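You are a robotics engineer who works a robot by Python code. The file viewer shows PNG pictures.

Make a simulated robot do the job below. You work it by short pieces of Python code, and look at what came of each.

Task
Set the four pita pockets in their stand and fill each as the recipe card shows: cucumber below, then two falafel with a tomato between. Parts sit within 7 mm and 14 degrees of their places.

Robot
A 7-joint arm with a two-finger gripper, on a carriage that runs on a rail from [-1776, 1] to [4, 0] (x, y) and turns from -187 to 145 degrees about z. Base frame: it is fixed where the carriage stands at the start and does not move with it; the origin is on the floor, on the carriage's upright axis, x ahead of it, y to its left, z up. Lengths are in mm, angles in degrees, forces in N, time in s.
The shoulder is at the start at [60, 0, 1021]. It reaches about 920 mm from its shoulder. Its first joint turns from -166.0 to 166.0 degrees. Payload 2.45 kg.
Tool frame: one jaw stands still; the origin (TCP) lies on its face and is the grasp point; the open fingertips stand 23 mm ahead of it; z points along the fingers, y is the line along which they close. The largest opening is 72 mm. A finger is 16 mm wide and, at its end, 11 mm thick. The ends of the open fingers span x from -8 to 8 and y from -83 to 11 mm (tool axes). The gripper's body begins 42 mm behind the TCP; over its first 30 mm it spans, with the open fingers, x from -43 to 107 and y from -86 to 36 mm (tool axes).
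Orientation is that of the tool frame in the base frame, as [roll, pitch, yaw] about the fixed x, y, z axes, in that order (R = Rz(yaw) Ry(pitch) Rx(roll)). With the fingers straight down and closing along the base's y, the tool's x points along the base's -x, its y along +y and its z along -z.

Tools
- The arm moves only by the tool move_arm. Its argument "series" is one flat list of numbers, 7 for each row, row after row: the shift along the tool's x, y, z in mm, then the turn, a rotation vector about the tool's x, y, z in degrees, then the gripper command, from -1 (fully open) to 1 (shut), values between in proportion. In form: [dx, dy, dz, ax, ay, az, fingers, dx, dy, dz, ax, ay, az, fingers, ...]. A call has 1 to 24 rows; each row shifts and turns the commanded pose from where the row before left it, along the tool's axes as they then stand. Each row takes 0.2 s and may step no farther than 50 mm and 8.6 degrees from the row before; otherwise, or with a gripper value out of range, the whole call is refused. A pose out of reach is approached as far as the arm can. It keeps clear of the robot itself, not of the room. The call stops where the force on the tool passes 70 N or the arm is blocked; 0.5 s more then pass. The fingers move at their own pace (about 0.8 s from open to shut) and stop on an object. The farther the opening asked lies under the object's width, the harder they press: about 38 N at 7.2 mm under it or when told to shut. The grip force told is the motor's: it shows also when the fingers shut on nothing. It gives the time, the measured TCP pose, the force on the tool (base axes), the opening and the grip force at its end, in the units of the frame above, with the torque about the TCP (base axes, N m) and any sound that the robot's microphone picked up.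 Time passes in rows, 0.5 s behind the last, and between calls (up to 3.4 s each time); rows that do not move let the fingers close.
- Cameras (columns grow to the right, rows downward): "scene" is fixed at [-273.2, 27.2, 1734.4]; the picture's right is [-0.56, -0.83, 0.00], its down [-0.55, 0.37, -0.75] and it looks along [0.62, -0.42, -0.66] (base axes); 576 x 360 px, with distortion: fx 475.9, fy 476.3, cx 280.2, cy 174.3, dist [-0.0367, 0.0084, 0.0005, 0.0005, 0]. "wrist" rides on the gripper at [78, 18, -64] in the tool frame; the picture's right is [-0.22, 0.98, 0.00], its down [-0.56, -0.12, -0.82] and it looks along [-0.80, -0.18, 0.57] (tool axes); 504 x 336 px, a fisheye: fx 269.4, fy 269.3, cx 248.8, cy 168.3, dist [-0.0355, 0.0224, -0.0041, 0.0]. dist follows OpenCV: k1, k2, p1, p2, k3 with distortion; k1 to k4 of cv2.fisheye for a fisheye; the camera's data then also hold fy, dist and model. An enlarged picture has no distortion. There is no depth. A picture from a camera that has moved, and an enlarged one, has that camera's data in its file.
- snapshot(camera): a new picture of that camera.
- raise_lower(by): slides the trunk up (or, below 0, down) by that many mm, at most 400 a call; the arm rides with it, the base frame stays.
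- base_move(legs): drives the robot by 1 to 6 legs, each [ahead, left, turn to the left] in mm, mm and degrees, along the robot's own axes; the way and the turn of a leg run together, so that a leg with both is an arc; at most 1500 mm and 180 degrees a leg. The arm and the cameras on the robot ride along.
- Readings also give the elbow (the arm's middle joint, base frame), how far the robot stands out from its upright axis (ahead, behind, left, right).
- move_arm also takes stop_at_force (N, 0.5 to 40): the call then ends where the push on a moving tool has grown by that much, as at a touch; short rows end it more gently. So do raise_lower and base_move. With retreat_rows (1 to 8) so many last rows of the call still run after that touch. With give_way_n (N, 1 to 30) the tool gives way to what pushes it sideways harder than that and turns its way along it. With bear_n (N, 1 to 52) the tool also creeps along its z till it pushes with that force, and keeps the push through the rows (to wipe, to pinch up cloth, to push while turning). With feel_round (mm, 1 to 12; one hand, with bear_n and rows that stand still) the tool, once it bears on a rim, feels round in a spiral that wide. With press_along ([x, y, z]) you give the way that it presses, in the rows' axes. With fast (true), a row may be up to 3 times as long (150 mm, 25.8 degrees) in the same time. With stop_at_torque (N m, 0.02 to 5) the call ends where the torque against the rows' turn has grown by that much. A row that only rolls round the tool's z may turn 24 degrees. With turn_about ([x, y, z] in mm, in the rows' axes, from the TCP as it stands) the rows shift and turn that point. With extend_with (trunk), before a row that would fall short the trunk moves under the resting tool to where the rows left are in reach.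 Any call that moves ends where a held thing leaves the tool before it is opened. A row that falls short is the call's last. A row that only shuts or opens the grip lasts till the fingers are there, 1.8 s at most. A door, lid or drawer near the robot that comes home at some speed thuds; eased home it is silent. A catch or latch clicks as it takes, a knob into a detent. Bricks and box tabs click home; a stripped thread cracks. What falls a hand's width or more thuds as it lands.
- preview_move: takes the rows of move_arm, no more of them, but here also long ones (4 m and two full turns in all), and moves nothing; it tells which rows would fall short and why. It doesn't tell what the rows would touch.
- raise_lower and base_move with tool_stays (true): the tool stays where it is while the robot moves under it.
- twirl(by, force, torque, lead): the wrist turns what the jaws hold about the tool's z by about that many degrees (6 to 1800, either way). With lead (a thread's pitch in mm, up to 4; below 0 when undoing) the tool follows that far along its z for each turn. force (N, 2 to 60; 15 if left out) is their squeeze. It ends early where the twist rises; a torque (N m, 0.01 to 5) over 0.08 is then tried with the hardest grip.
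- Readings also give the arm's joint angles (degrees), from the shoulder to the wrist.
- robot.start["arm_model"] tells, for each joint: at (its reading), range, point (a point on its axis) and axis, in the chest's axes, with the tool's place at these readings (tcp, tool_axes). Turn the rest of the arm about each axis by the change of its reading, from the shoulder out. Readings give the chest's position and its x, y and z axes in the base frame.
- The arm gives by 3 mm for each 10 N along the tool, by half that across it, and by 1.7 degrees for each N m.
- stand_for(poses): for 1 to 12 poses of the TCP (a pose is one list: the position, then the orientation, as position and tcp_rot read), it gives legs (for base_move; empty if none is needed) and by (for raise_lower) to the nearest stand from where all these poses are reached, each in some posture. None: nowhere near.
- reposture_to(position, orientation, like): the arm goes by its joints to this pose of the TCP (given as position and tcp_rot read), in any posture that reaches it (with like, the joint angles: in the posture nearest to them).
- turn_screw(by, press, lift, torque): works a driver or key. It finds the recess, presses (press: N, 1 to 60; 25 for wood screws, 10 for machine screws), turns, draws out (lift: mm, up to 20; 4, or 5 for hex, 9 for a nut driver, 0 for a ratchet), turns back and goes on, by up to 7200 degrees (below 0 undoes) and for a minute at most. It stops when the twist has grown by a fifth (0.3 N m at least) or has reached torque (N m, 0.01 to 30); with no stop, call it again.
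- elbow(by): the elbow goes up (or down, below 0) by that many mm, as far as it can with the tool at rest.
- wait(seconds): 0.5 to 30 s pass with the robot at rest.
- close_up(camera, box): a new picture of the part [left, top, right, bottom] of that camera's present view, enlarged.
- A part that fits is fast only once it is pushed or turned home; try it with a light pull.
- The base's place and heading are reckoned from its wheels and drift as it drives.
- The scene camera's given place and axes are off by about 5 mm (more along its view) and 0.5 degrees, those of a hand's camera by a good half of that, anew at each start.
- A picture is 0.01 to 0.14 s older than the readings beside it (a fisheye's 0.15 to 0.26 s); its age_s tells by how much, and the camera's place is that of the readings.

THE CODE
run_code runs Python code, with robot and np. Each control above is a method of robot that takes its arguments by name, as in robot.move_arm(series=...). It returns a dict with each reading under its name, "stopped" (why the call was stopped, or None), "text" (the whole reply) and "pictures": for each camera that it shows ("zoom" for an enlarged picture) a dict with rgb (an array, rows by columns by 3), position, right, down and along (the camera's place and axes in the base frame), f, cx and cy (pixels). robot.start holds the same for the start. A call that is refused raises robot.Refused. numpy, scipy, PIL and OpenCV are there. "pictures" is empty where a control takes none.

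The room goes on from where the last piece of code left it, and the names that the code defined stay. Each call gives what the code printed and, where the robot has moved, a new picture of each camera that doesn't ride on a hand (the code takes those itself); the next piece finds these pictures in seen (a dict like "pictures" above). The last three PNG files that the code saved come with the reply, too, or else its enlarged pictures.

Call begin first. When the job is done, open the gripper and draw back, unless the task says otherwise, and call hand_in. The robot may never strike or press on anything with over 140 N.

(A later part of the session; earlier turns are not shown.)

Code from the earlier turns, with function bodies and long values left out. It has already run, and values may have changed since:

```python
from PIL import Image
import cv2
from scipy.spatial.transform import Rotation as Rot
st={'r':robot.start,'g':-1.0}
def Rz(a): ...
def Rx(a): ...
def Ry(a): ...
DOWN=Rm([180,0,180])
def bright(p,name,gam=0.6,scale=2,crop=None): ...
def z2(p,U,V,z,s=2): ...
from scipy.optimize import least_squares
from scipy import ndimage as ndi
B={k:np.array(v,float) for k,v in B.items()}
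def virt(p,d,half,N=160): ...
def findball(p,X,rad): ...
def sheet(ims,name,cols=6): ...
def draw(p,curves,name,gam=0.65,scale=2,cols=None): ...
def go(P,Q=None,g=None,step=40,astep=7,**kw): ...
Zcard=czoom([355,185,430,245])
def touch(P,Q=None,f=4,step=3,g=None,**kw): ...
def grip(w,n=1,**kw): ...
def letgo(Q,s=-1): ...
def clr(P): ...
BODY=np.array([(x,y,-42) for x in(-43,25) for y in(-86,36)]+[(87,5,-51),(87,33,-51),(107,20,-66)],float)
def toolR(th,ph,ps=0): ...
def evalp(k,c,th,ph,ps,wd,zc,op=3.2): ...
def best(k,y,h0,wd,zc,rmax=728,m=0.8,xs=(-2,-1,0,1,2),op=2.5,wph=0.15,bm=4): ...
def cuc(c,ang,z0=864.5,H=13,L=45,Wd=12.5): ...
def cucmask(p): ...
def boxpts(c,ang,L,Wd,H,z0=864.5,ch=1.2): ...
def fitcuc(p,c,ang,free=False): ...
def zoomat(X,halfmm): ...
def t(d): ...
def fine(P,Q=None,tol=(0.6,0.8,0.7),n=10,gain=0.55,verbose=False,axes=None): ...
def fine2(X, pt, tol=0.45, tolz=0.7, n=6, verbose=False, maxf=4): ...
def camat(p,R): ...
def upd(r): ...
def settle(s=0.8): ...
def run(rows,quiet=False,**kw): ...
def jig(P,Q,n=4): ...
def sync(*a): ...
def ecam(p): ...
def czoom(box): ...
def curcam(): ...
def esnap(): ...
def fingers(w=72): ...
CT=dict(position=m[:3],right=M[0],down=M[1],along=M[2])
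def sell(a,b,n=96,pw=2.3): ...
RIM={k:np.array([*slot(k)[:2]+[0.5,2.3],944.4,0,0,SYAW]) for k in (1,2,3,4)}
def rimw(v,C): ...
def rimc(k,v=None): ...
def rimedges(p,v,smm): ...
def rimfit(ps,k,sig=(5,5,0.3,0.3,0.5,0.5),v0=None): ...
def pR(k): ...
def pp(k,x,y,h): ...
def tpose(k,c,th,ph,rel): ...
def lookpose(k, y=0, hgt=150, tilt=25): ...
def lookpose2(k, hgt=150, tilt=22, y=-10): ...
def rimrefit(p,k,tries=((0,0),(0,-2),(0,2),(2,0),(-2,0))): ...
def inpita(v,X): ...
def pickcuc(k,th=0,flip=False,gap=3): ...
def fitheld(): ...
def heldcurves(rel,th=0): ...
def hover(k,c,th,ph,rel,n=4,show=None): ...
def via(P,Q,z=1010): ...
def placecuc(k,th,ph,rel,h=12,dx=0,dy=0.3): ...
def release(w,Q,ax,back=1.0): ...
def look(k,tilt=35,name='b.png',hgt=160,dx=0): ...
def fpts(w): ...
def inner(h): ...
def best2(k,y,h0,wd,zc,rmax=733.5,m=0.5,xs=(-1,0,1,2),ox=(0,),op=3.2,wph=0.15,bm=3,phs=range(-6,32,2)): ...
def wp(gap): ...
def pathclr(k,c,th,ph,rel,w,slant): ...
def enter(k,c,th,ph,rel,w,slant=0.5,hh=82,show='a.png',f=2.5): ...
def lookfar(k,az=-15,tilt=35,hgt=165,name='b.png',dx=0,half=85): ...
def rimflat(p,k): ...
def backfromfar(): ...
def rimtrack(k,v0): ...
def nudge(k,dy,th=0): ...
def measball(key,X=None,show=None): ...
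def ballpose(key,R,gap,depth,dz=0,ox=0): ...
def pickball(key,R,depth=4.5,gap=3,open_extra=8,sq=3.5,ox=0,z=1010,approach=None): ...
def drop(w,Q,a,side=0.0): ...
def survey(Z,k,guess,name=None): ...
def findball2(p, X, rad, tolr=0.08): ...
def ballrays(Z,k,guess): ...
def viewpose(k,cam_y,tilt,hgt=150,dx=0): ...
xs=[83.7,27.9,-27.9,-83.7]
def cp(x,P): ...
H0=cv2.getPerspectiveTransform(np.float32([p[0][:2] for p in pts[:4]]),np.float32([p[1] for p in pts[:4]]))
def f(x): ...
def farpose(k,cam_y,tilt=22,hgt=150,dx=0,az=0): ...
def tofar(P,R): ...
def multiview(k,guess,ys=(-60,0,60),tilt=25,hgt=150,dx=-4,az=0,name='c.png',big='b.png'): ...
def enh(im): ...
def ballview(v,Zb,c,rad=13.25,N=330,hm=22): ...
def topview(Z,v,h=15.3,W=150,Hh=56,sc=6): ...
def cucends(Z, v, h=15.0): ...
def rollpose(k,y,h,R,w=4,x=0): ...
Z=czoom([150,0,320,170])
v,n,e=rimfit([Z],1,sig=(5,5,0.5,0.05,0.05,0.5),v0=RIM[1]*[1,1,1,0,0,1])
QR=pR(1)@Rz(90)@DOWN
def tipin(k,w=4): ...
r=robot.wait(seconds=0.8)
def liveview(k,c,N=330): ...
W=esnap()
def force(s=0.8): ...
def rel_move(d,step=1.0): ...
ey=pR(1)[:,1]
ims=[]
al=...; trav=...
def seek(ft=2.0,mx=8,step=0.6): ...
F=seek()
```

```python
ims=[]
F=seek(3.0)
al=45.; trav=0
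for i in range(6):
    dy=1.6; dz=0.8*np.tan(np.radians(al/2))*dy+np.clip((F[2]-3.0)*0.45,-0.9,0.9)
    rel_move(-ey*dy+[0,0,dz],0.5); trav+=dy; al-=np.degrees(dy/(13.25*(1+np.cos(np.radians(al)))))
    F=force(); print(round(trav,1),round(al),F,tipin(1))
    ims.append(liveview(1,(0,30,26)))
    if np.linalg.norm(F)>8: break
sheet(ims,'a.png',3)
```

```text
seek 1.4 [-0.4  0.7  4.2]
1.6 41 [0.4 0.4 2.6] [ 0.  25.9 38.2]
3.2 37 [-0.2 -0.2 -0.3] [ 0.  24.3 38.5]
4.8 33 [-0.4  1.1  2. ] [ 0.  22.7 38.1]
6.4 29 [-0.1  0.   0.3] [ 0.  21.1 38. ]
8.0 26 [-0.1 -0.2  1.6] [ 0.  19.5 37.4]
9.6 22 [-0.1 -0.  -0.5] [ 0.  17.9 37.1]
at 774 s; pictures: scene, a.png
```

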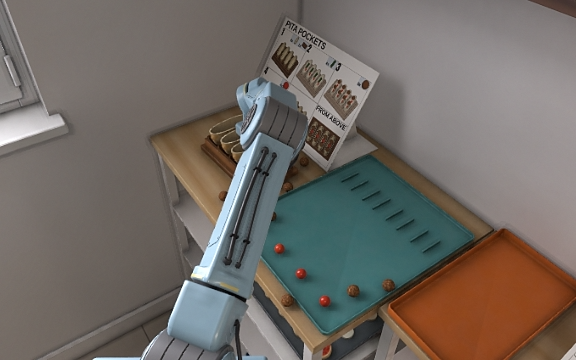

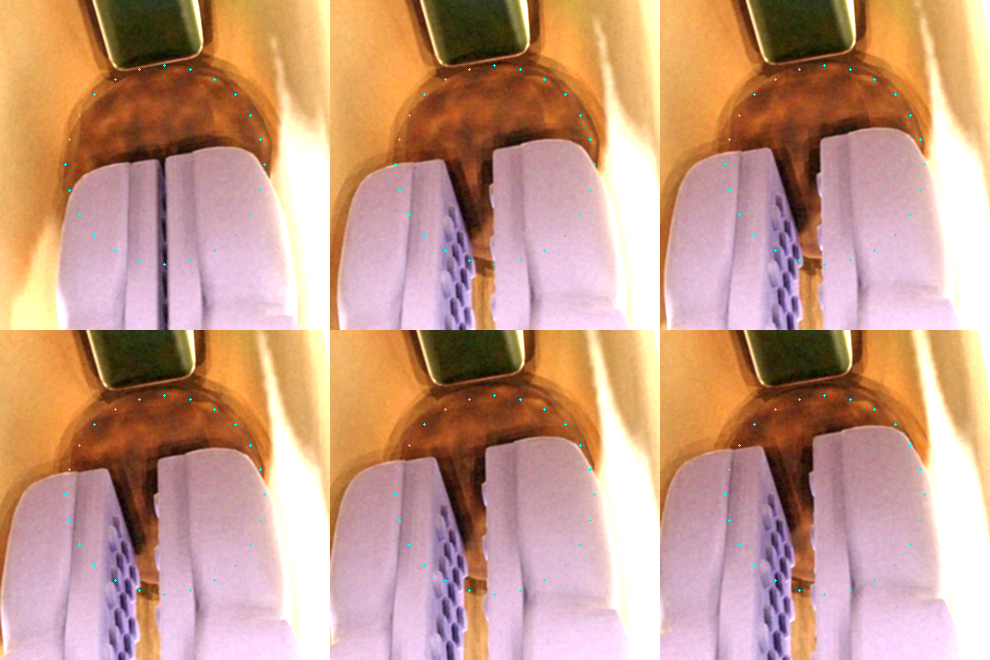

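```python
rel_move([0,0,8],2); grip(None,3,quiet=True)
go(rollpose(1,26.5,44,QR,0),QR,step=3,quiet=True); jig(rollpose(1,26.5,44,QR,0),QR,3)
ims=[liveview(1,(0,33.8,23.5))]
F=seek(2.5,mx=10); print(tipin(1,0)); ims.append(liveview(1,(0,33.8,23.5)))
def bear(d,n,N=3.0):
    R=st['cmd'][1]; row=list(R.T@np.array(d,float)/n)+[0,0,0,st['g']]
    r=robot.move_arm(series=[float(x) for x in row]*n,bear_n=N); st['r']=r
    c=st['cmd'][0]+d; c[2]=r['position'][2]-N*0.5; st['cmd']=(c,R)
    print(r['position'],r['wrist_force'],r['width'],r['stopped'],r['text'].split('\n')[-1][:120]); return r
for i in range(4):
    bear(-ey*3,10); F=force(); print(F,tipin(1,0)); ims.append(liveview(1,(0,33.8,23.5)))
sheet(ims,'a.png',3)
```

```text
seek 7.05 [0.2 0.  2.3]
[ 0.  26.5 36.9]
[556.2, -454.1, 940.7] [0.8, 0.9, 3.5] 0.0 None chest axes: [[0.8383, -0.5452, 0.0003], [0.5452, 0.8383, -0.0001], [-0.0002, 0.0002, 1.0]]
[-0.4  1.6  3. ] [ 0.  23.5 36.2]
[556.2, -458.4, 941.4] [0.2, 1.2, 2.9] 0.0 None chest axes: [[0.8383, -0.5453, 0.0002], [0.5453, 0.8383, -0.0001], [-0.0002, 0.0002, 1.0]]
[-0.   0.9  3.3] [ 0.  20.5 36.9]
[557.8, -460.3, 941.8] [-0.6, 1.7, 3.5] 0.0 None chest axes: [[0.8383, -0.5452, 0.0002], [0.5452, 0.8383, -0.0001], [-0.0001, 0.0002, 1.0]]
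[-0.1  1.4  2.8] [ 0.  17.5 37.3]
[557.2, -463.8, 938.5] [-0.2, 0.3, 0.4] 0.0 None chest axes: [[0.8383, -0.5453, 0.0], [0.5453, 0.8383, 0.0], [0.0, 0.0, 1.0]]
[-0.  -0.   1.1] [ 0.  14.5 34. ]
at 808 s; pictures: scene, a.png
```

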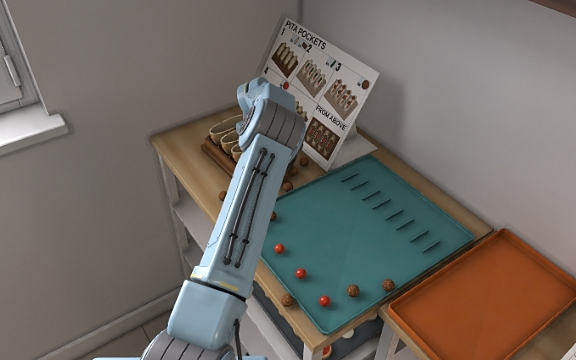

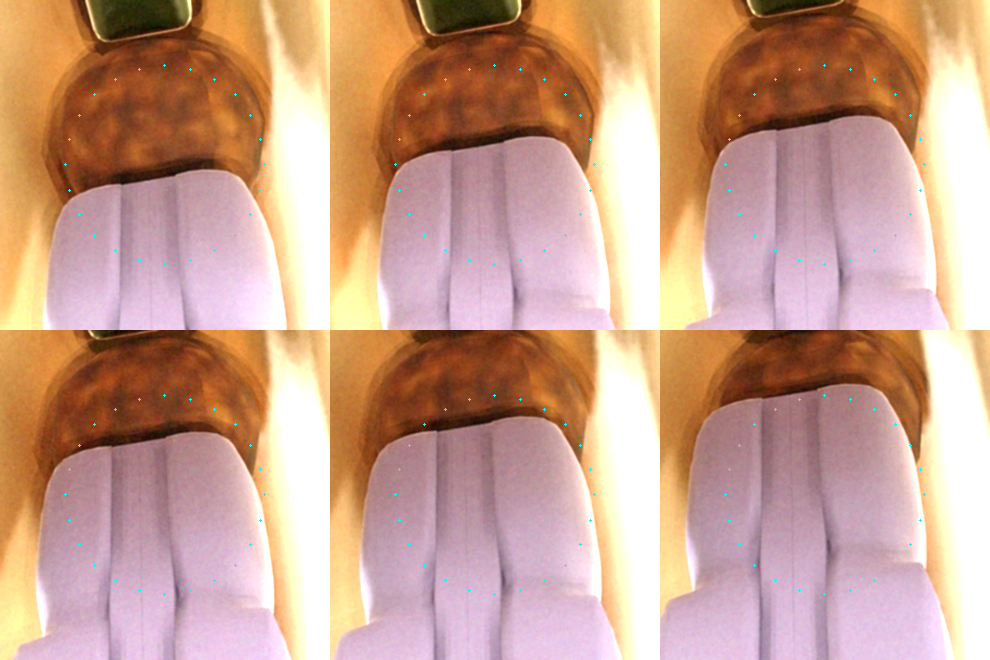

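```python
W=esnap(); bright(W,'a.png',0.55)
rel_move([0,0,6],1); rel_move([0,0,50],8); st['n']=1; settle(0.5)
W=esnap()
P,R=farpose(1,0,25,150,-4); tofar(P,R); jig(P,R,3)
Z=zoomat(pp(1,0,0,55),100); RIM[1][:3]=[555.5,-483.5,945.5]; v,n,e=rimflat(Z,1); print(v,n,e,cucends(Z,v))
Image.fromarray(topview(Z,v)).save('c.png'); bright(Z,'b.png',0.5)
```

```text
[ 556.3 -483.6  945.1   -0.     0.     2.1] 163 0.20562091006435398 [-28.4  14.2]
at 825 s; pictures: scene, a.png, c.png, b.png
```

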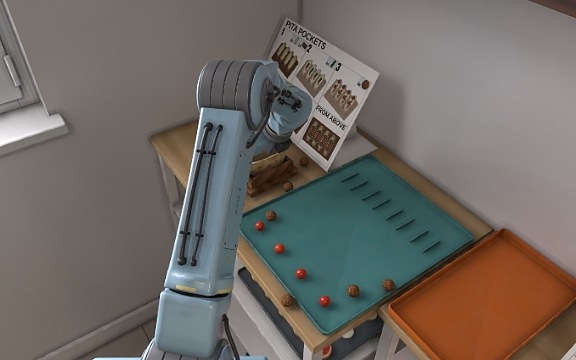

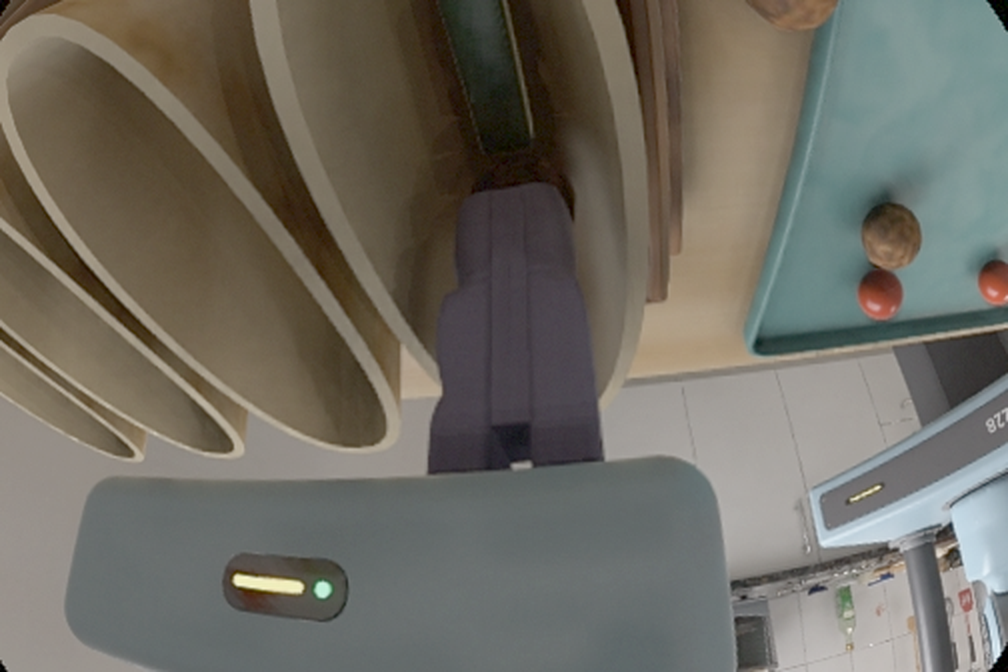

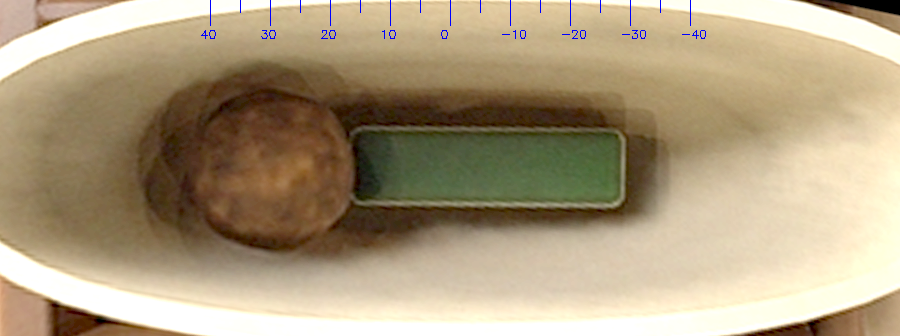

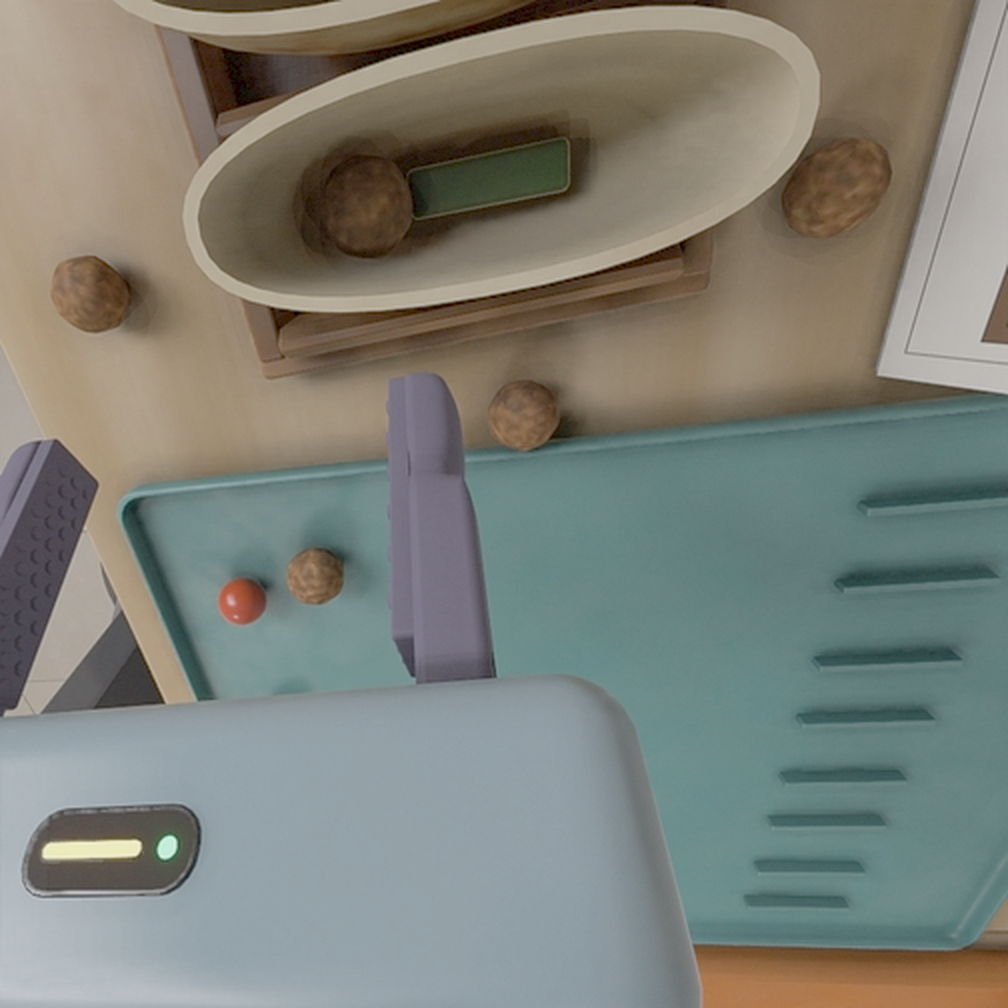

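```python
RIM[1][:3]=[557,-484,945.6]
backfromfar()
R=Rz(-73)@DOWN
rel,vis=pickball('f4',R)
R=Rz(-90)@DOWN
P=np.array([250+13,-668,925.]); via(P,R,z=960); jig(P,R,4)
Z=zoomat([250,-668,870],55); bright(Z,'a.png',0.55)
```

```text
f4 [ 412.3 -405.6  877.7] [ 412.3 -405.5  877.8] q 1.00 moved [-0.7 -0.3  0. ]
cmd [ 425.4 -401.6  896.2] read [425.8, -401.3, 896.0] F [-0.7, -1.1, 0.0] M [0.0, 0.0, -0.03] w 23.8 gf 5.4 q4 101.5
in hand [ -0.6 -12.6  19.5] [  0.  -12.5  18.9] q 0.82 w 23.8
at 857 s; pictures: scene, a.png
```

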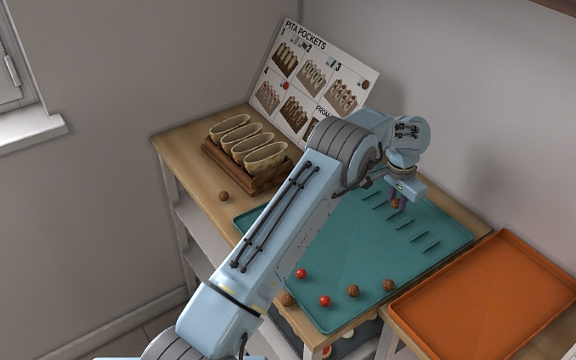

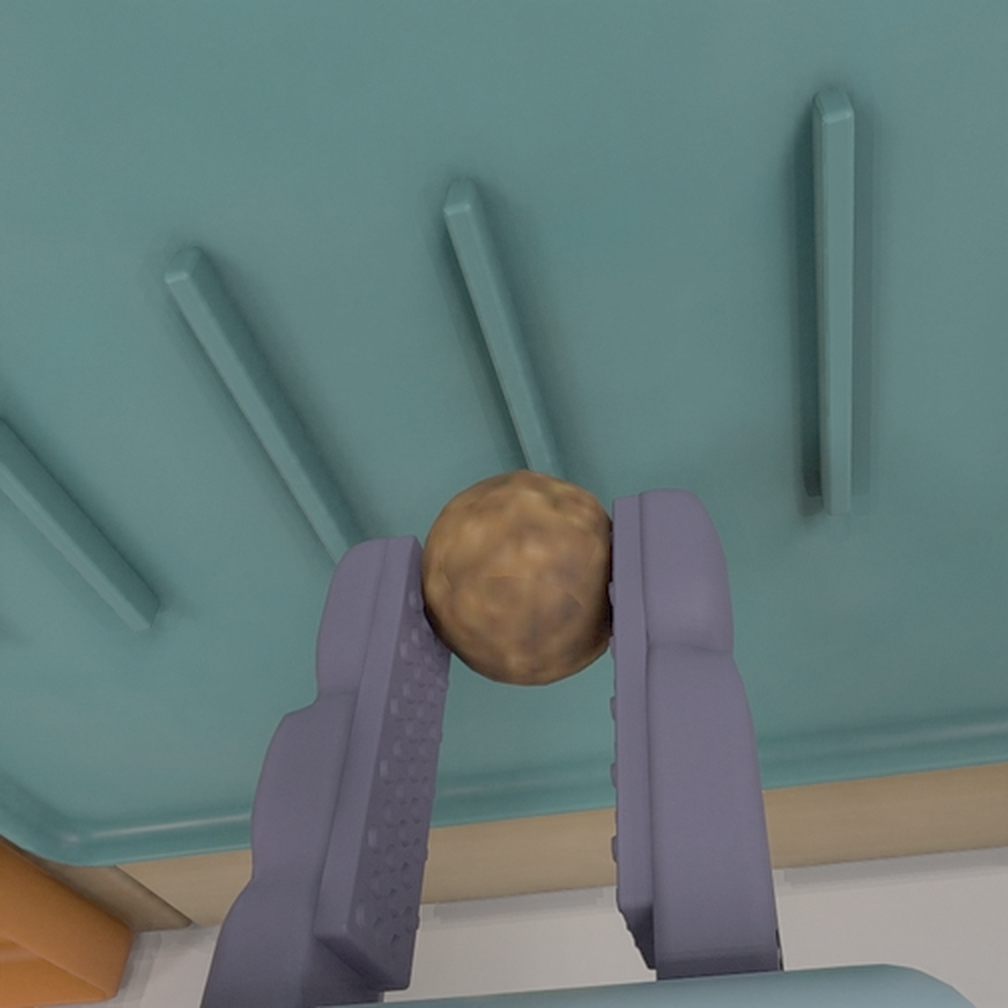

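```python
for z in (869,870,871,872,873): print(z,z2(Z,444,211,z),z2(Z,475,205,z),z2(Z,816,122,z),z2(Z,853,118,z),z2(Z,828,514,z),z2(Z,851,512,z))
print(z2(Z,450,182,864.5),z2(Z,472,178,864.5),z2(Z,820,90,864.5),z2(Z,846,88,864.5))
```

```text
869 [ 246.3 -639.   869. ] [ 250.3 -639.1  869. ] [ 292.2 -638.9  869. ] [ 296.4 -639.4  869. ] [ 293.  -698.3  869. ] [ 296.8 -698.6  869. ]
870 [ 246.5 -638.6  870. ] [ 250.5 -638.7  870. ] [ 292.  -638.5  870. ] [ 296.2 -639.   870. ] [ 292.9 -697.4  870. ] [ 296.6 -697.7  870. ]
871 [ 246.8 -638.2  871. ] [ 250.8 -638.3  871. ] [ 291.9 -638.1  871. ] [ 296.1 -638.6  871. ] [ 292.7 -696.5  871. ] [ 296.5 -696.8  871. ]
872 [ 247.1 -637.8  872. ] [ 251.  -637.9  872. ] [ 291.8 -637.7  872. ] [ 295.9 -638.2  872. ] [ 292.6 -695.6  872. ] [ 296.3 -695.9  872. ]
873 [ 247.3 -637.4  873. ] [ 251.2 -637.5  873. ] [ 291.7 -637.3  873. ] [ 295.7 -637.8  873. ] [ 292.5 -694.7  873. ] [ 296.2 -695.1  873. ]
[ 247.1 -637.7  864.5] [ 250.  -637.8  864.5] [ 293.2 -637.4  864.5] [ 296.2 -637.9  864.5]
at 857 s; pictures: none, as the robot has not moved
```

```python
def track(X,rad=13.3):
    Zb=zoomat(X,32); D,ar,q,vis=findball(Zb,X,rad); o=Zb['position']
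    return o+D*(X[1]-o[1])/D[1], o+D*rad/np.sin(np.arctan(ar)), q, vis, Zb
def ribtest(offset,rel,times=(0.5,1,2,4,8),w=30):
    X=np.array([247.1-offset,-660,872+np.sqrt(13.25**2-max(offset,0)**2)]); R=Rz(-90)@DOWN
    P=X-R@rel; go(P+[0,0,8],R,step=8,quiet=True); go(P+[0,0,1.8],R,step=2,quiet=True)
    seek(0.9,4,0.4); a,b,q,vis,Zb=track(X); print('held',a,b,round(q,2)); V=[draw(Zb,[np.array([[247.1,-637.7,872],[247.1,-696,872]]),np.array([[251.1,-637.7,872],[251.1,-696,872]])],None,0.6,1)]
    grip(w,1,quiet=True); t0=st['r']['time']
    for s in times:
        r=robot.wait(seconds=s); a,b,q,vis,Zb=track(X); print(round(r['time']-t0,1),a,b,round(q,2),r['width'])
    V.append(draw(Zb,[],None,0.6,1)); sheet(V,'a.png',2)
    return X
rel=np.array([-0.3,-12.5,19.2])
X=ribtest(2.0,rel)
```

```text
seek 2.8 [-0.1  0.2  0.7]
held [ 245.1 -660.   884.2] [ 245.1 -660.   884.2] 0.83
0.6 [ 239.5 -660.   881.8] [ 239.7 -659.6  882.3] 1.0 30.1
1.6 [ 239.6 -660.   881.8] [ 239.7 -659.5  882.3] 1.0 30.1
3.6 [ 239.5 -660.   881.8] [ 239.7 -659.5  882.3] 1.0 30.1
7.6 [ 239.6 -660.   881.8] [ 239.7 -659.6  882.2] 1.0 30.1
15.6 [ 239.5 -660.   881.8] [ 239.7 -659.5  882.3] 1.0 30.1
at 883 s; pictures: scene, a.png
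```

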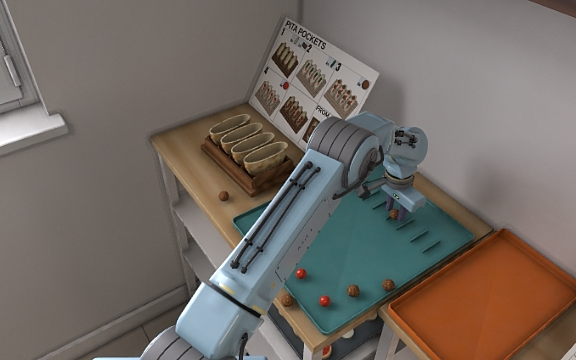

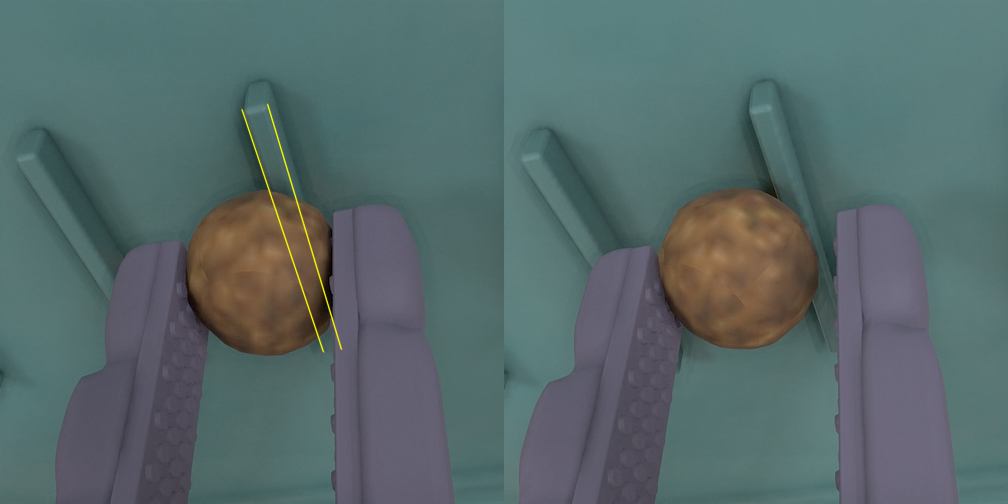

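```python
rel_move([-2,0,-2.5],1); rel_move([-4.5,0,-3],1); robot.wait(seconds=0.8)
a,b,q,vis,Zb=track(np.array([234,-660,878.])); print(a,b,q); draw(Zb,[],'a.png',0.6,1)
p,R=st['cmd']; print('in hand',R.T@(b-p))
```

```text
[ 233.9 -660.   876.1] [ 234.  -659.6  876.4] 0.9861111111111112
in hand [  0.1 -17.1  21.3]
at 887 s; pictures: scene, a.png
```

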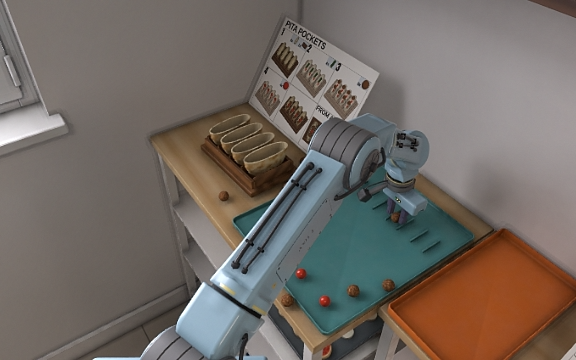

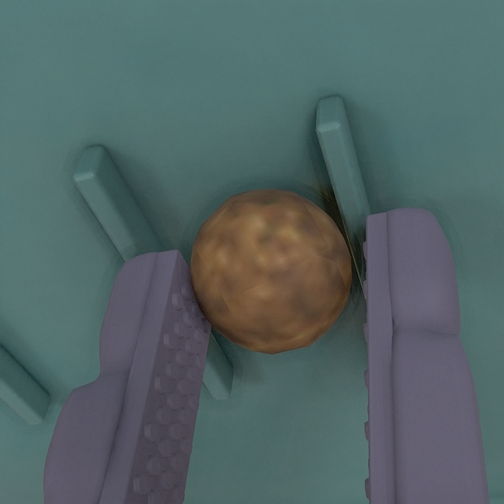

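```python
rel_move([-3.5,0,-1.3],1); grip(21,3)
rel_move([0,0,16],4); settle(0.5)
p,R=st['cmd']; a,b,q,vis,Zb=track(p+R@np.array([0,-12.5,20])); rel=R.T@(b-p); print(rel)
R=Rz(-90)@DOWN; X=np.array([250.3,-660,884.6]); P=X-R@rel
jig(P+[0,0,5],R,3); go(P+[0,0,1.5],R,step=2,quiet=True); seek(0.8,4,0.4)
def ribx(Zb):
    # lateral place of the rib from its near end
    return draw(Zb,[np.array([[247.1,-637.7,871.5],[247.1,-696,871.5]]),np.array([[251.1,-637.7,871.5],[251.1,-696,871.5]])],None,0.6,1)
a,b,q,vis,Zb=track(X); print('held',b); V=[ribx(Zb)]
grip(31,1,quiet=True)
for s in (0.5,1,2):
    robot.wait(seconds=s); a,b,q,vis,Zb=track(X); p,R=st['cmd']; print(b,'in hand',R.T@(b-p))
V.append(ribx(Zb))
for i in range(12):
    if b[0]<243.5: break
    rel_move([-0.4,0,0]); robot.wait(seconds=1.5); a,b,q,vis,Zb=track(X); p,R=st['cmd']; print(i,np.round(b,2).tolist(),'in hand',R.T@(b-p))
sheet(V,'a.png',2)
```

```text
cmd [ 247.6 -659.7  896.5] read [248.4, -660.1, 897.2] F [0.6, -0.2, -0.4] M [0.03, 0.01, 0.01] w 25.1 gf 22.1 q4 65.4
[  0.3 -13.2  20.1]
seek 2.8 [ 0.2 -0.6  1.7]
held [ 250.2 -660.2  883.1]
[ 249.7 -660.1  883.7] in hand [  0.2 -13.8  19.7]
[ 249.6 -660.2  883.6] in hand [  0.1 -13.9  19.8]
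[ 249.6 -660.2  883.6] in hand [  0.1 -13.9  19.8]
0 [249.28, -660.1, 883.68] in hand [  0.2 -13.9  19.7]
1 [248.87, -660.56, 883.75] in hand [ -0.2 -13.9  19.7]
2 [248.45, -660.65, 883.65] in hand [ -0.3 -13.9  19.8]
3 [248.04, -660.64, 883.63] in hand [ -0.3 -13.9  19.8]
4 [243.27, -660.08, 883.25] in hand [  0.2 -18.3  20.2]
at 918 s; pictures: scene, a.png
```

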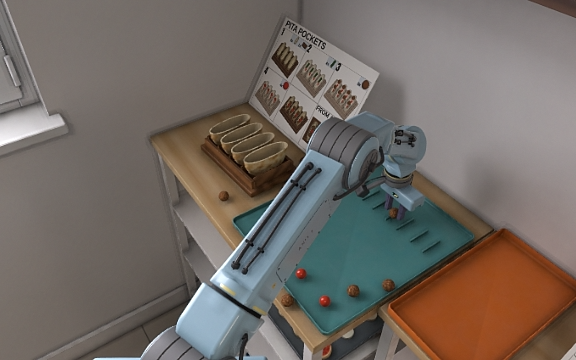

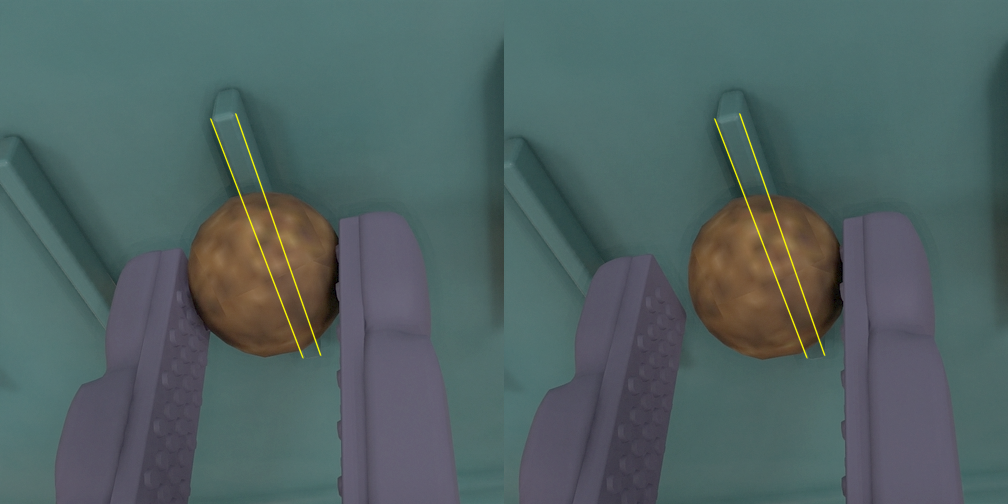

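```python
rel_move([-2,0,-2.5],1); rel_move([-7,0,-4],1); robot.wait(seconds=0.8)
a,b,q,vis,Zb=track(np.array([234,-660,877.])); p,R=st['cmd']; ih=R.T@(b-p); print('in hand',ih,b)
rel_move([ih[1]+13.9,0,-(ih[2]-19.5)],1); grip(21,3)
rel_move([0,0,30],5); settle(0.5)
p,R=st['cmd']; a,b,q,vis,Zb=track(p+R@np.array([0,-12.5,20])); rel=R.T@(b-p); print(rel)
X=np.array([300,-520,877.5]); P=X-R@rel
go(P+[0,0,35],R,quiet=True); settle(0.5); jig(P+[0,0,6],R,2); go(P+[0,0,1.5],R,step=2,quiet=True); seek(0.7,4,0.5)
grip(32,3,quiet=True); rel_move([2.5,0,1],1); rel_move([0,0,50],10); settle(0.5); B['f4']=X.copy()
Xz,Xr,q=measball('f4'); print(Xz,Xr); B['f4']=Xz
def shot(X,N=330,hm=17):
    Zb=zoomat(X,24); D,ar,q,vis=findball(Zb,X,13.3); im,_=virt(Zb,D,ar*hm/13.3,N); return (255*np.clip(im/np.percentile(im,97),0,1)**0.7).astype(np.uint8)
ims=[]
for R,dist,dirv in [(Rz(-90)@Ry(25)@DOWN,135,None),(Rz(-90)@Ry(-15)@DOWN,150,None),(Rz(-45)@Ry(-15)@DOWN,150,None)]:
    dt=np.array([-0.45,-0.22,0.87]) if R[2,0]>0 else np.array([-0.72,-0.33,0.61]); dt/=np.linalg.norm(dt)
    P=B['f7']-R@dt*dist-R@CT['position']; print(P,R@dt)
    via(P,R,z=980); go(P,R,g=-1,quiet=True); settle(); ims.append(shot(B['f7']))
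sheet(ims,'a.png',3)
```

```text
in hand [ -0.8 -16.3  21.2] [ 236.2 -661.2  875.7]
cmd [ 250.1 -660.3  895.2] read [250.2, -660.3, 896.6] F [-1.3, 0.1, 0.1] M [-0.01, 0.02, -0.02] w 23.5 gf 10.5 q4 65.2
[ -1.4 -12.7  18.1]
seek 3.0 [ 0.1 -0.4  2.7]
[ 301.3 -519.1  877.5] [ 301.4 -518.8  878. ]
[ 145.2 -469.   917.2] [-0.2 -0.  -1. ]
[ 165.1 -395.6  895.4] [-0.3 -0.9 -0.4]
[ 130.5 -383.2  895.4] [ 0.4 -0.8 -0.4]
at 957 s; pictures: scene, a.png
```

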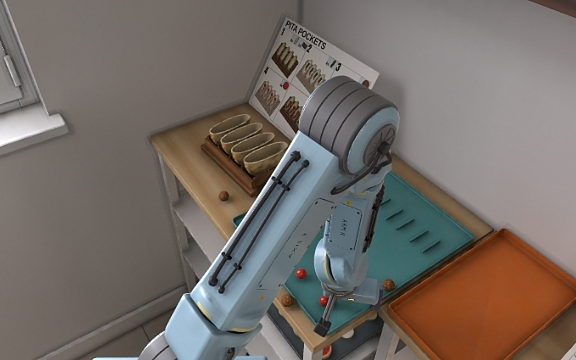

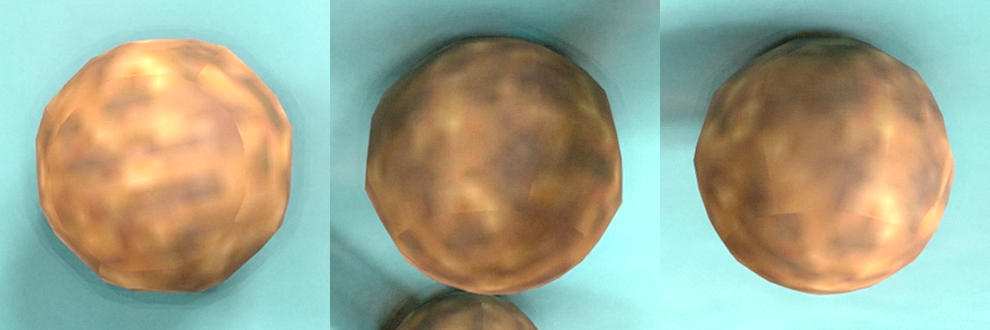

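```python
print(force(), st['cmd'][0])
rel_move([0,0,15],5); rel_move([0,0,90],20); settle(0.5)
R=Rz(-90)@Ry(15)@DOWN; P=np.array([215,-350,1050.]); go(P,R,quiet=True); settle(0.5); jig(P,R,3)
W=esnap(); draw(W,[B[k][None] for k in B if k!='f5'],'a.png',0.7)
for k in ('t3','t4','f7','f8'):
    Xz,Xr,q=measball(k); print(k,Xz-B[k],round(q,2))
print(st['inn'][-6:])
```

```text
[-0.8  1.7  3.5] [ 130.5 -383.2  895.4]
t3 [-2.   0.6  0. ] 1.0
t4 [-1.8  0.6  0. ] 1.0
f7 [-1.8  1.   0. ] 1.0
f8 [-1.8  1.6  0. ] 1.0
[array([ 0.8,  0.7, -2.2, -0.2,  0. , -0. ]), array([-0.8,  0.2, -0.6,  0.3,  0.2, -0. ]), array([-1.5,  0.3,  0.8,  0.1,  0.3,  0. ]), array([ 0.3,  0. , -0.5, -0.2,  0.1,  0. ]), array([-0.5, -0.2,  0.1, -0.2,  0.1,  0. ]), array([ 0.9,  0.9,  0.5, -0.2,  0.1,  0. ])]
at 967 s; pictures: scene, a.png
```

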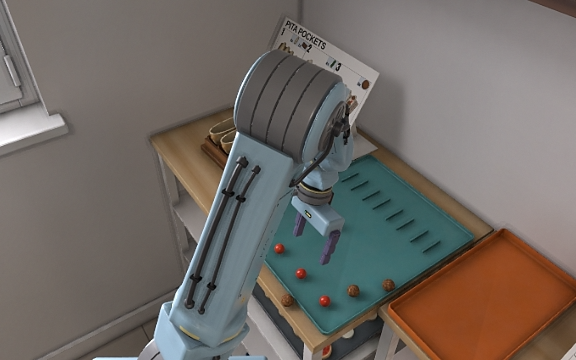

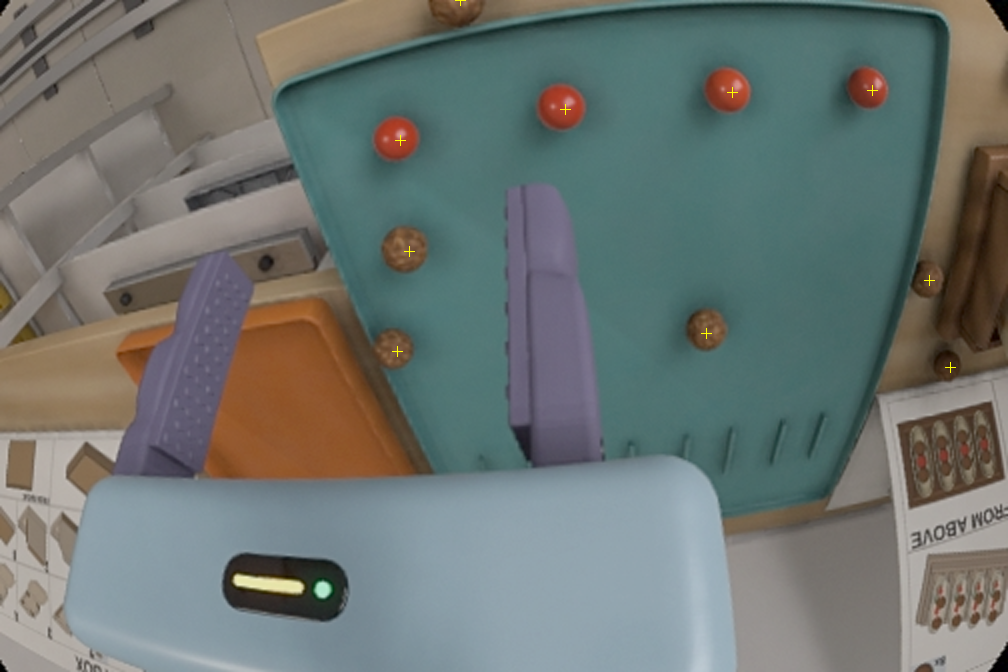

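```python
def toolR2(th,ph,flip): return Rx(-ph)@Ry(-th)@Rz(180 if flip else 0)@DOWN
def graspsearch(c,flip,th=0,cuc=(-28.6,16.4,17),phs=range(-40,41,4),w=26.5):
    for ph in phs:
        R=toolR2(th,ph,flip)
        for zc in np.arange(18,34,0.5):
            t0=np.array(c,float)-R@np.array([0,-w/2,zc]); F=fpts(w)@R.T+t0
            cl=clr(F).min(); m=(F[:,1]>cuc[0])&(F[:,1]<cuc[1]+0.5); cz=(F[m,2].min()-cuc[2]) if m.any() else 9
            Bd=np.array([(x,y,-42) for x in(-43,25) for y in np.linspace(-86,36,13)],float)@R.T+t0
            bz=Bd[np.abs(Bd[:,1])<70][:,2].min()-64
            if cl>-0.3 and cz>0 and bz>1.5: print('ph',ph,'tips short of centre',zc-23,'clear %.1f cuc %.1f body %.1f'%(cl,cz,bz)); break
for flip in (True,False):
    print('flip',flip); graspsearch((0,29.3,19.8),flip,phs=range(-36,1,4))
```

```text
flip True
ph -24 tips short of centre 8.0 clear 4.9 cuc 0.4 body 2.5
ph -20 tips short of centre 6.0 clear 3.4 cuc 0.3 body 5.7
ph -16 tips short of centre 4.0 clear 1.8 cuc 0.1 body 8.6
ph -12 tips short of centre 2.5 clear 0.5 cuc 0.3 body 11.6
ph -8 tips short of centre 3.0 clear -0.3 cuc 2.5 body 16.3
ph -4 tips short of centre 5.0 clear -0.3 cuc 6.1 body 22.2
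ph 0 tips short of centre 7.5 clear -0.3 cuc 10.3 body 28.3
flip False
ph -20 tips short of centre 10.5 clear 5.2 cuc 4.5 body 1.9
ph -16 tips short of centre 4.0 clear 1.8 cuc 0.1 body 2.1
ph -12 tips short of centre 2.5 clear 0.5 cuc 0.3 body 6.7
ph -8 tips short of centre 3.0 clear -0.3 cuc 2.5 body 13.0
ph -4 tips short of centre 5.0 clear -0.3 cuc 6.1 body 20.6
ph 0 tips short of centre 7.5 clear -0.3 cuc 10.3 body 28.3
at 967 s; pictures: none, as the robot has not moved
```

```python
def safe(P,R,w=72,zmin=905):
    pts=np.vstack([fpts(w),BODY])@R.T+P; return pts[:,2].min()>zmin
def silh(X,rad=13.3,N=400,hm=17):
    Zb=zoomat(X,24); D,ar,q,vis=findball(Zb,X,rad); im,(d,a,b,half,N)=virt(Zb,D,ar*hm/rad,N)
    return dict(im=im,d=d,a=a,b=b,half=half,N=N,o=np.array(Zb['position']),ar=ar)
def radial(s,n=360):
    f=ndi.gaussian_filter(s['im'].astype(float),(1,1,0))+3; F=(f[...,0]-f[...,2])
    th=np.linspace(0,2*np.pi,n,endpoint=False); c=(s['N']-1)/2; R0=c*13.3/17
    rr=np.arange(R0*0.88,R0*1.12,0.25)
    pr=ndi.map_coordinates(F,[c+np.sin(th)[:,None]*rr,c+np.cos(th)[:,None]*rr],order=1)
    g=-ndi.gaussian_filter1d(pr,3,axis=1,order=1); g=ndi.uniform_filter1d(g,3,axis=0,mode='wrap')
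    return th,rr[g.argmax(1)]*s['half']/c
SIL=[]
X=B['f7']+[-1,0.5,0]
for yaw,tilt,dt,dist in [(-90,35,(-0.55,-0.1,0.83),165),(-90,0,(-0.55,-0.2,0.81),175),(-90,-25,(-0.55,-0.2,0.81),200),(-20,-25,(-0.55,-0.2,0.81),200),(-20,5,(-0.55,-0.2,0.81),175)]:
    R=Rz(yaw)@Ry(tilt)@DOWN; dt=np.array(dt)/np.linalg.norm(dt)
    P=X-R@dt*dist-R@CT['position']; ok=safe(P,R); print(P,R@dt,ok)
    if not ok: continue
    via(P,R,z=1000); settle(); SIL.append(silh(X))
ims=[]
for s in SIL:
    im=(255*np.clip(s['im']/np.percentile(s['im'],97),0,1)**0.7).astype(np.uint8); th,r=radial(s); c=(s['N']-1)/2
    for t,x in zip(th[::3],r[::3]): cv2.circle(im,(int(round(c+np.cos(t)*x*c/s['half'])),int(round(c+np.sin(t)*x*c/s['half']))),0,(255,0,0),1)
    ims.append(im); dist=np.linalg.norm(X-s['o']); print(np.round(np.percentile(r*dist,[2,50,98]),2).tolist())
sheet(ims,'a.png',3)
```

```text
[ 131.1 -461.4  943.6] [-0.1  0.  -1. ] True
[ 149.6 -412.6  954.3] [-0.2 -0.6 -0.8] True
[ 154.6 -360.9  952.1] [-0.2 -0.8 -0.5] True
Traceback (most recent call last):
  File "code100", line 20, in <module>
    via(P,R,z=1000); settle(); SIL.append(silh(X))
    ~~~^^^^^^^^^^^^
  File "code65", line 12, in via
    t=prev(wps); assert 'every row' in t,t
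                        ^^^^^^^^^^^^^^^^
AssertionError: would fall short: row 2, 3 (row 2: joint 4 at its end (1 is at the shoulder); short by 5.0 mm and 2.0 degrees; the last pose is in reach with the trunk moved by -100.0 mm; with extend_with the robot looks for a place from which the rows are in reach)
at 974 s; pictures: scene, 1583_zoom.png, 1588_zoom.png
```

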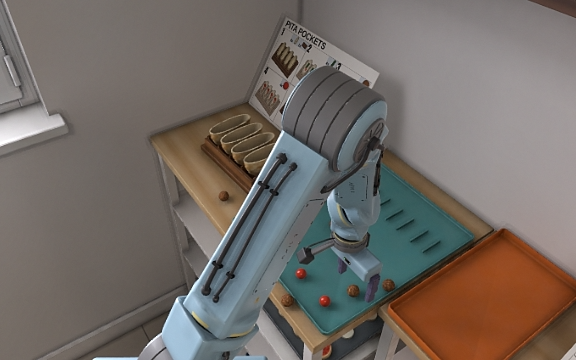

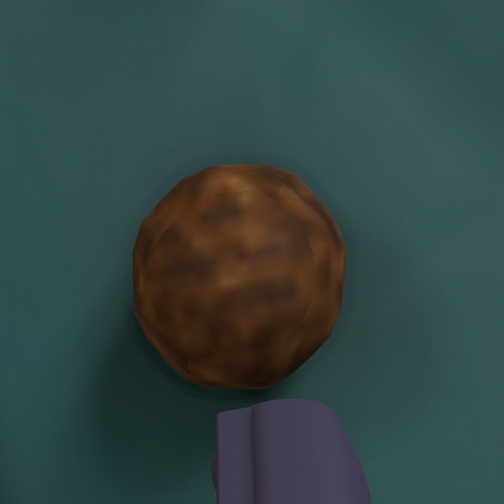

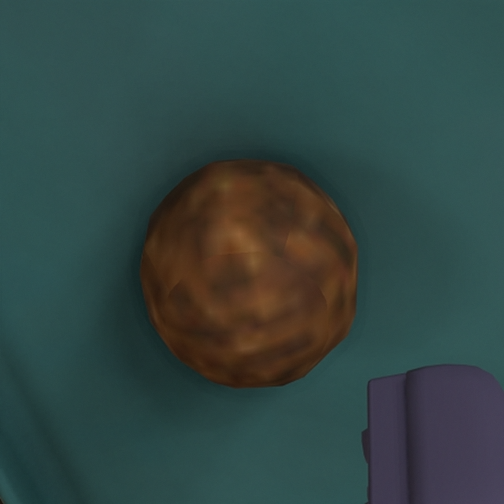

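```python
ims=[]
for s in SIL:
    im=(255*np.clip(s['im']/np.percentile(s['im'],97),0,1)**0.7).astype(np.uint8); th,r=radial(s); c=(s['N']-1)/2
    for t,x in zip(th[::3],r[::3]): cv2.circle(im,(int(round(c+np.cos(t)*x*c/s['half'])),int(round(c+np.sin(t)*x*c/s['half']))),0,(255,0,0),1)
    ims.append(im); dist=np.linalg.norm(X-s['o']); print(np.round(np.percentile(r*dist,[2,50,98]),2).tolist())
def supp(s,dist,n=72):
    th,r=radial(s); P=np.stack([np.cos(th),np.sin(th)],1)*(ndi.median_filter(r,5,mode='wrap')*dist)[:,None]
    t=np.linspace(0,2*np.pi,n,endpoint=False); D=np.stack([np.cos(t),np.sin(t)],1)
    return D,(P@D.T).max(0)
def lathe(N,M,off=False):
    lat=(np.arange(M+1)/M-0.5)*np.pi if not off else ((np.arange(M)+0.5)/M-0.5)*np.pi
    return np.array([(np.cos(l)*np.cos(a),np.cos(l)*np.sin(a),np.sin(l)) for l in lat for a in np.arange(N)*2*np.pi/N])
def ico():
    g=(1+5**.5)/2; V=np.array([p for a in(-1,1) for b in(-g,g) for p in((0,a,b),(a,b,0),(b,0,a))]); V/=np.linalg.norm(V,axis=1)[:,None]
    E=[V[i]+V[j] for i in range(12) for j in range(i) if V[i]@V[j]>0.4]; E=np.array(E); return np.vstack([V,E/np.linalg.norm(E,axis=1)[:,None]])
def fitmesh(sils,V,X,tries=150,upright=False):
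    data=[(supp(s,np.linalg.norm(X-s['o'])),np.stack([s['a'],s['b']])) for s in sils]
    def res(rv,ret=False):
        W=Rot.from_rotvec(rv).apply(V); out=[];sc=[]
        for (D,h),A in data:
            m=((W@A.T)@D.T).max(0); G=np.column_stack([m,D]); co=np.linalg.lstsq(G,h,rcond=None)[0]; out.append(G@co-h); sc.append(co[0])
        return sc if ret else np.concatenate(out)
    rs=Rot.random(3000,random_state=0).as_rotvec() if not upright else np.array([[0,0,a] for a in np.linspace(0,0.63,30)])
    c=np.array([np.std(res(r)) for r in rs]); b=min((least_squares(res,rs[i]) for i in np.argsort(c)[:8]),key=lambda s:s.cost)
    return b.x,np.std(b.fun),res(b.x,True)
for nm,V in [('10x5',lathe(10,5)),('10x6',lathe(10,6)),('10x7',lathe(10,7)),('10x8',lathe(10,8)),('10x5o',lathe(10,5,True)),('10x6o',lathe(10,6,True)),('10x7o',lathe(10,7,True)),('12x6',lathe(12,6)),('ico',ico())]:
    rv,e,sc=fitmesh(SIL,V,X); print(nm,round(e,3),np.round(sc,2).tolist(),np.round(Rot.from_rotvec(rv).apply([0,0,1]),2).tolist())
sheet(ims,'a.png',3)
```

```text
[12.92, 13.22, 13.61]
[13.07, 13.28, 13.6]
10x5 0.189 [13.63, 13.8] [0.79, 0.46, 0.41]
10x6 0.165 [13.56, 13.63] [0.57, -0.77, -0.28]
10x7 0.16 [13.51, 13.53] [0.93, -0.37, 0.02]
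10x8 0.142 [13.48, 13.5] [0.94, -0.35, 0.02]
10x5o 0.187 [13.68, 13.71] [0.81, 0.05, 0.59]
10x6o 0.18 [13.61, 13.63] [0.83, -0.32, 0.46]
10x7o 0.167 [13.49, 13.51] [0.8, -0.59, 0.11]
12x6 0.158 [13.55, 13.63] [-0.86, -0.43, -0.27]
ico 0.175 [13.71, 13.7] [0.31, -0.72, 0.62]
at 974 s; pictures: a.png
```

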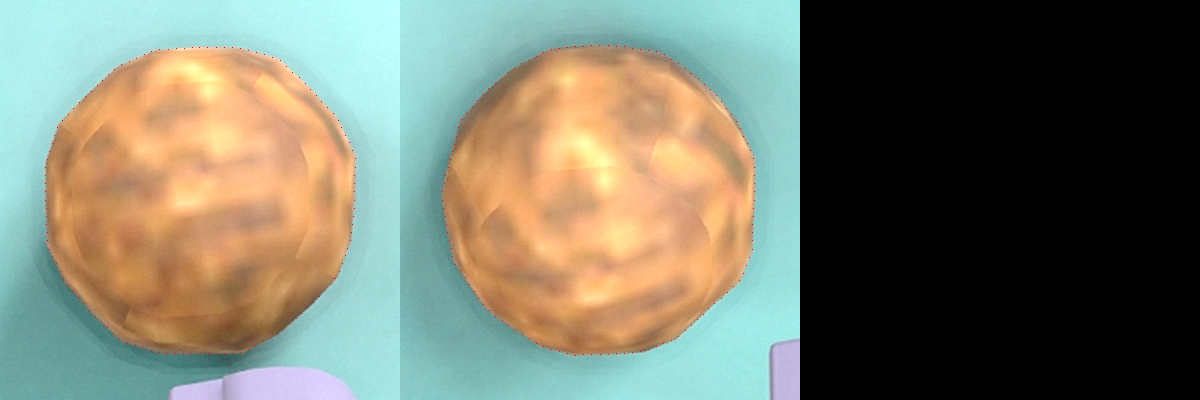

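```python
im0=cv2.resize(Zcard['rgb'],(1008,1008),interpolation=cv2.INTER_CUBIC).astype(float)
bl_=ndi.gaussian_filter(im0.mean(2),1.2); dark=ndi.gaussian_filter(np.log(ndi.gaussian_filter(im0[...,0],4)+5)-np.log(ndi.gaussian_filter(im0[...,0],1)+5),0.7)
sx=least_squares(f,np.concatenate([H0.ravel()[:8],[0,-0.6,25,28,27,67,24,1]]),x_scale='jac').x
vd=np.array([-sx[8],-sx[9],1]);vd/=np.linalg.norm(vd);e1=np.cross([0,1,0],vd);e1/=np.linalg.norm(e1);e2=np.cross(vd,e1)
tt=np.linspace(0,2*np.pi,120,endpoint=False)
def circ(c,r): return np.array(c)+r*(np.cos(tt)[:,None]*e1+np.sin(tt)[:,None]*e2)
def score(c,r):
    uv=cp(sx,circ(c,r)); return np.clip(ndi.map_coordinates(dark,[uv[:,1],uv[:,0]],order=1),0,0.25).mean()
im=(255*(im0/255.)**0.7).astype(np.uint8)
for nm,y,r0 in (('near',25.6,13.2),('tom',0,11.45),('far',-25.6,13.2)):
    bs=max(((np.mean([score([xc*sx[15]+dx,y,z],r) for xc in xs]),z,r,dx) for z in np.arange(22,34,0.25) for r in np.arange(r0-0.6,r0+0.7,0.2) for dx in (-1,-0.5,0,0.5,1)))
    print(nm,np.round(bs,2).tolist())
    for xc in xs[1:3]: cv2.polylines(im,[np.int32(cp(sx,circ([xc*sx[15]+bs[3],y,bs[1]],bs[2]))*16)],True,(0,255,255),1,cv2.LINE_AA,4)
Image.fromarray(im[380:780,260:640]).resize((950,1000),Image.LANCZOS).save('a.png')
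```

```text
near [0.21, 29.25, 12.8, 0.5]
tom [0.19, 27.0, 11.45, 0.5]
far [0.22, 28.0, 13.0, 0.5]
at 974 s; pictures: a.png
```

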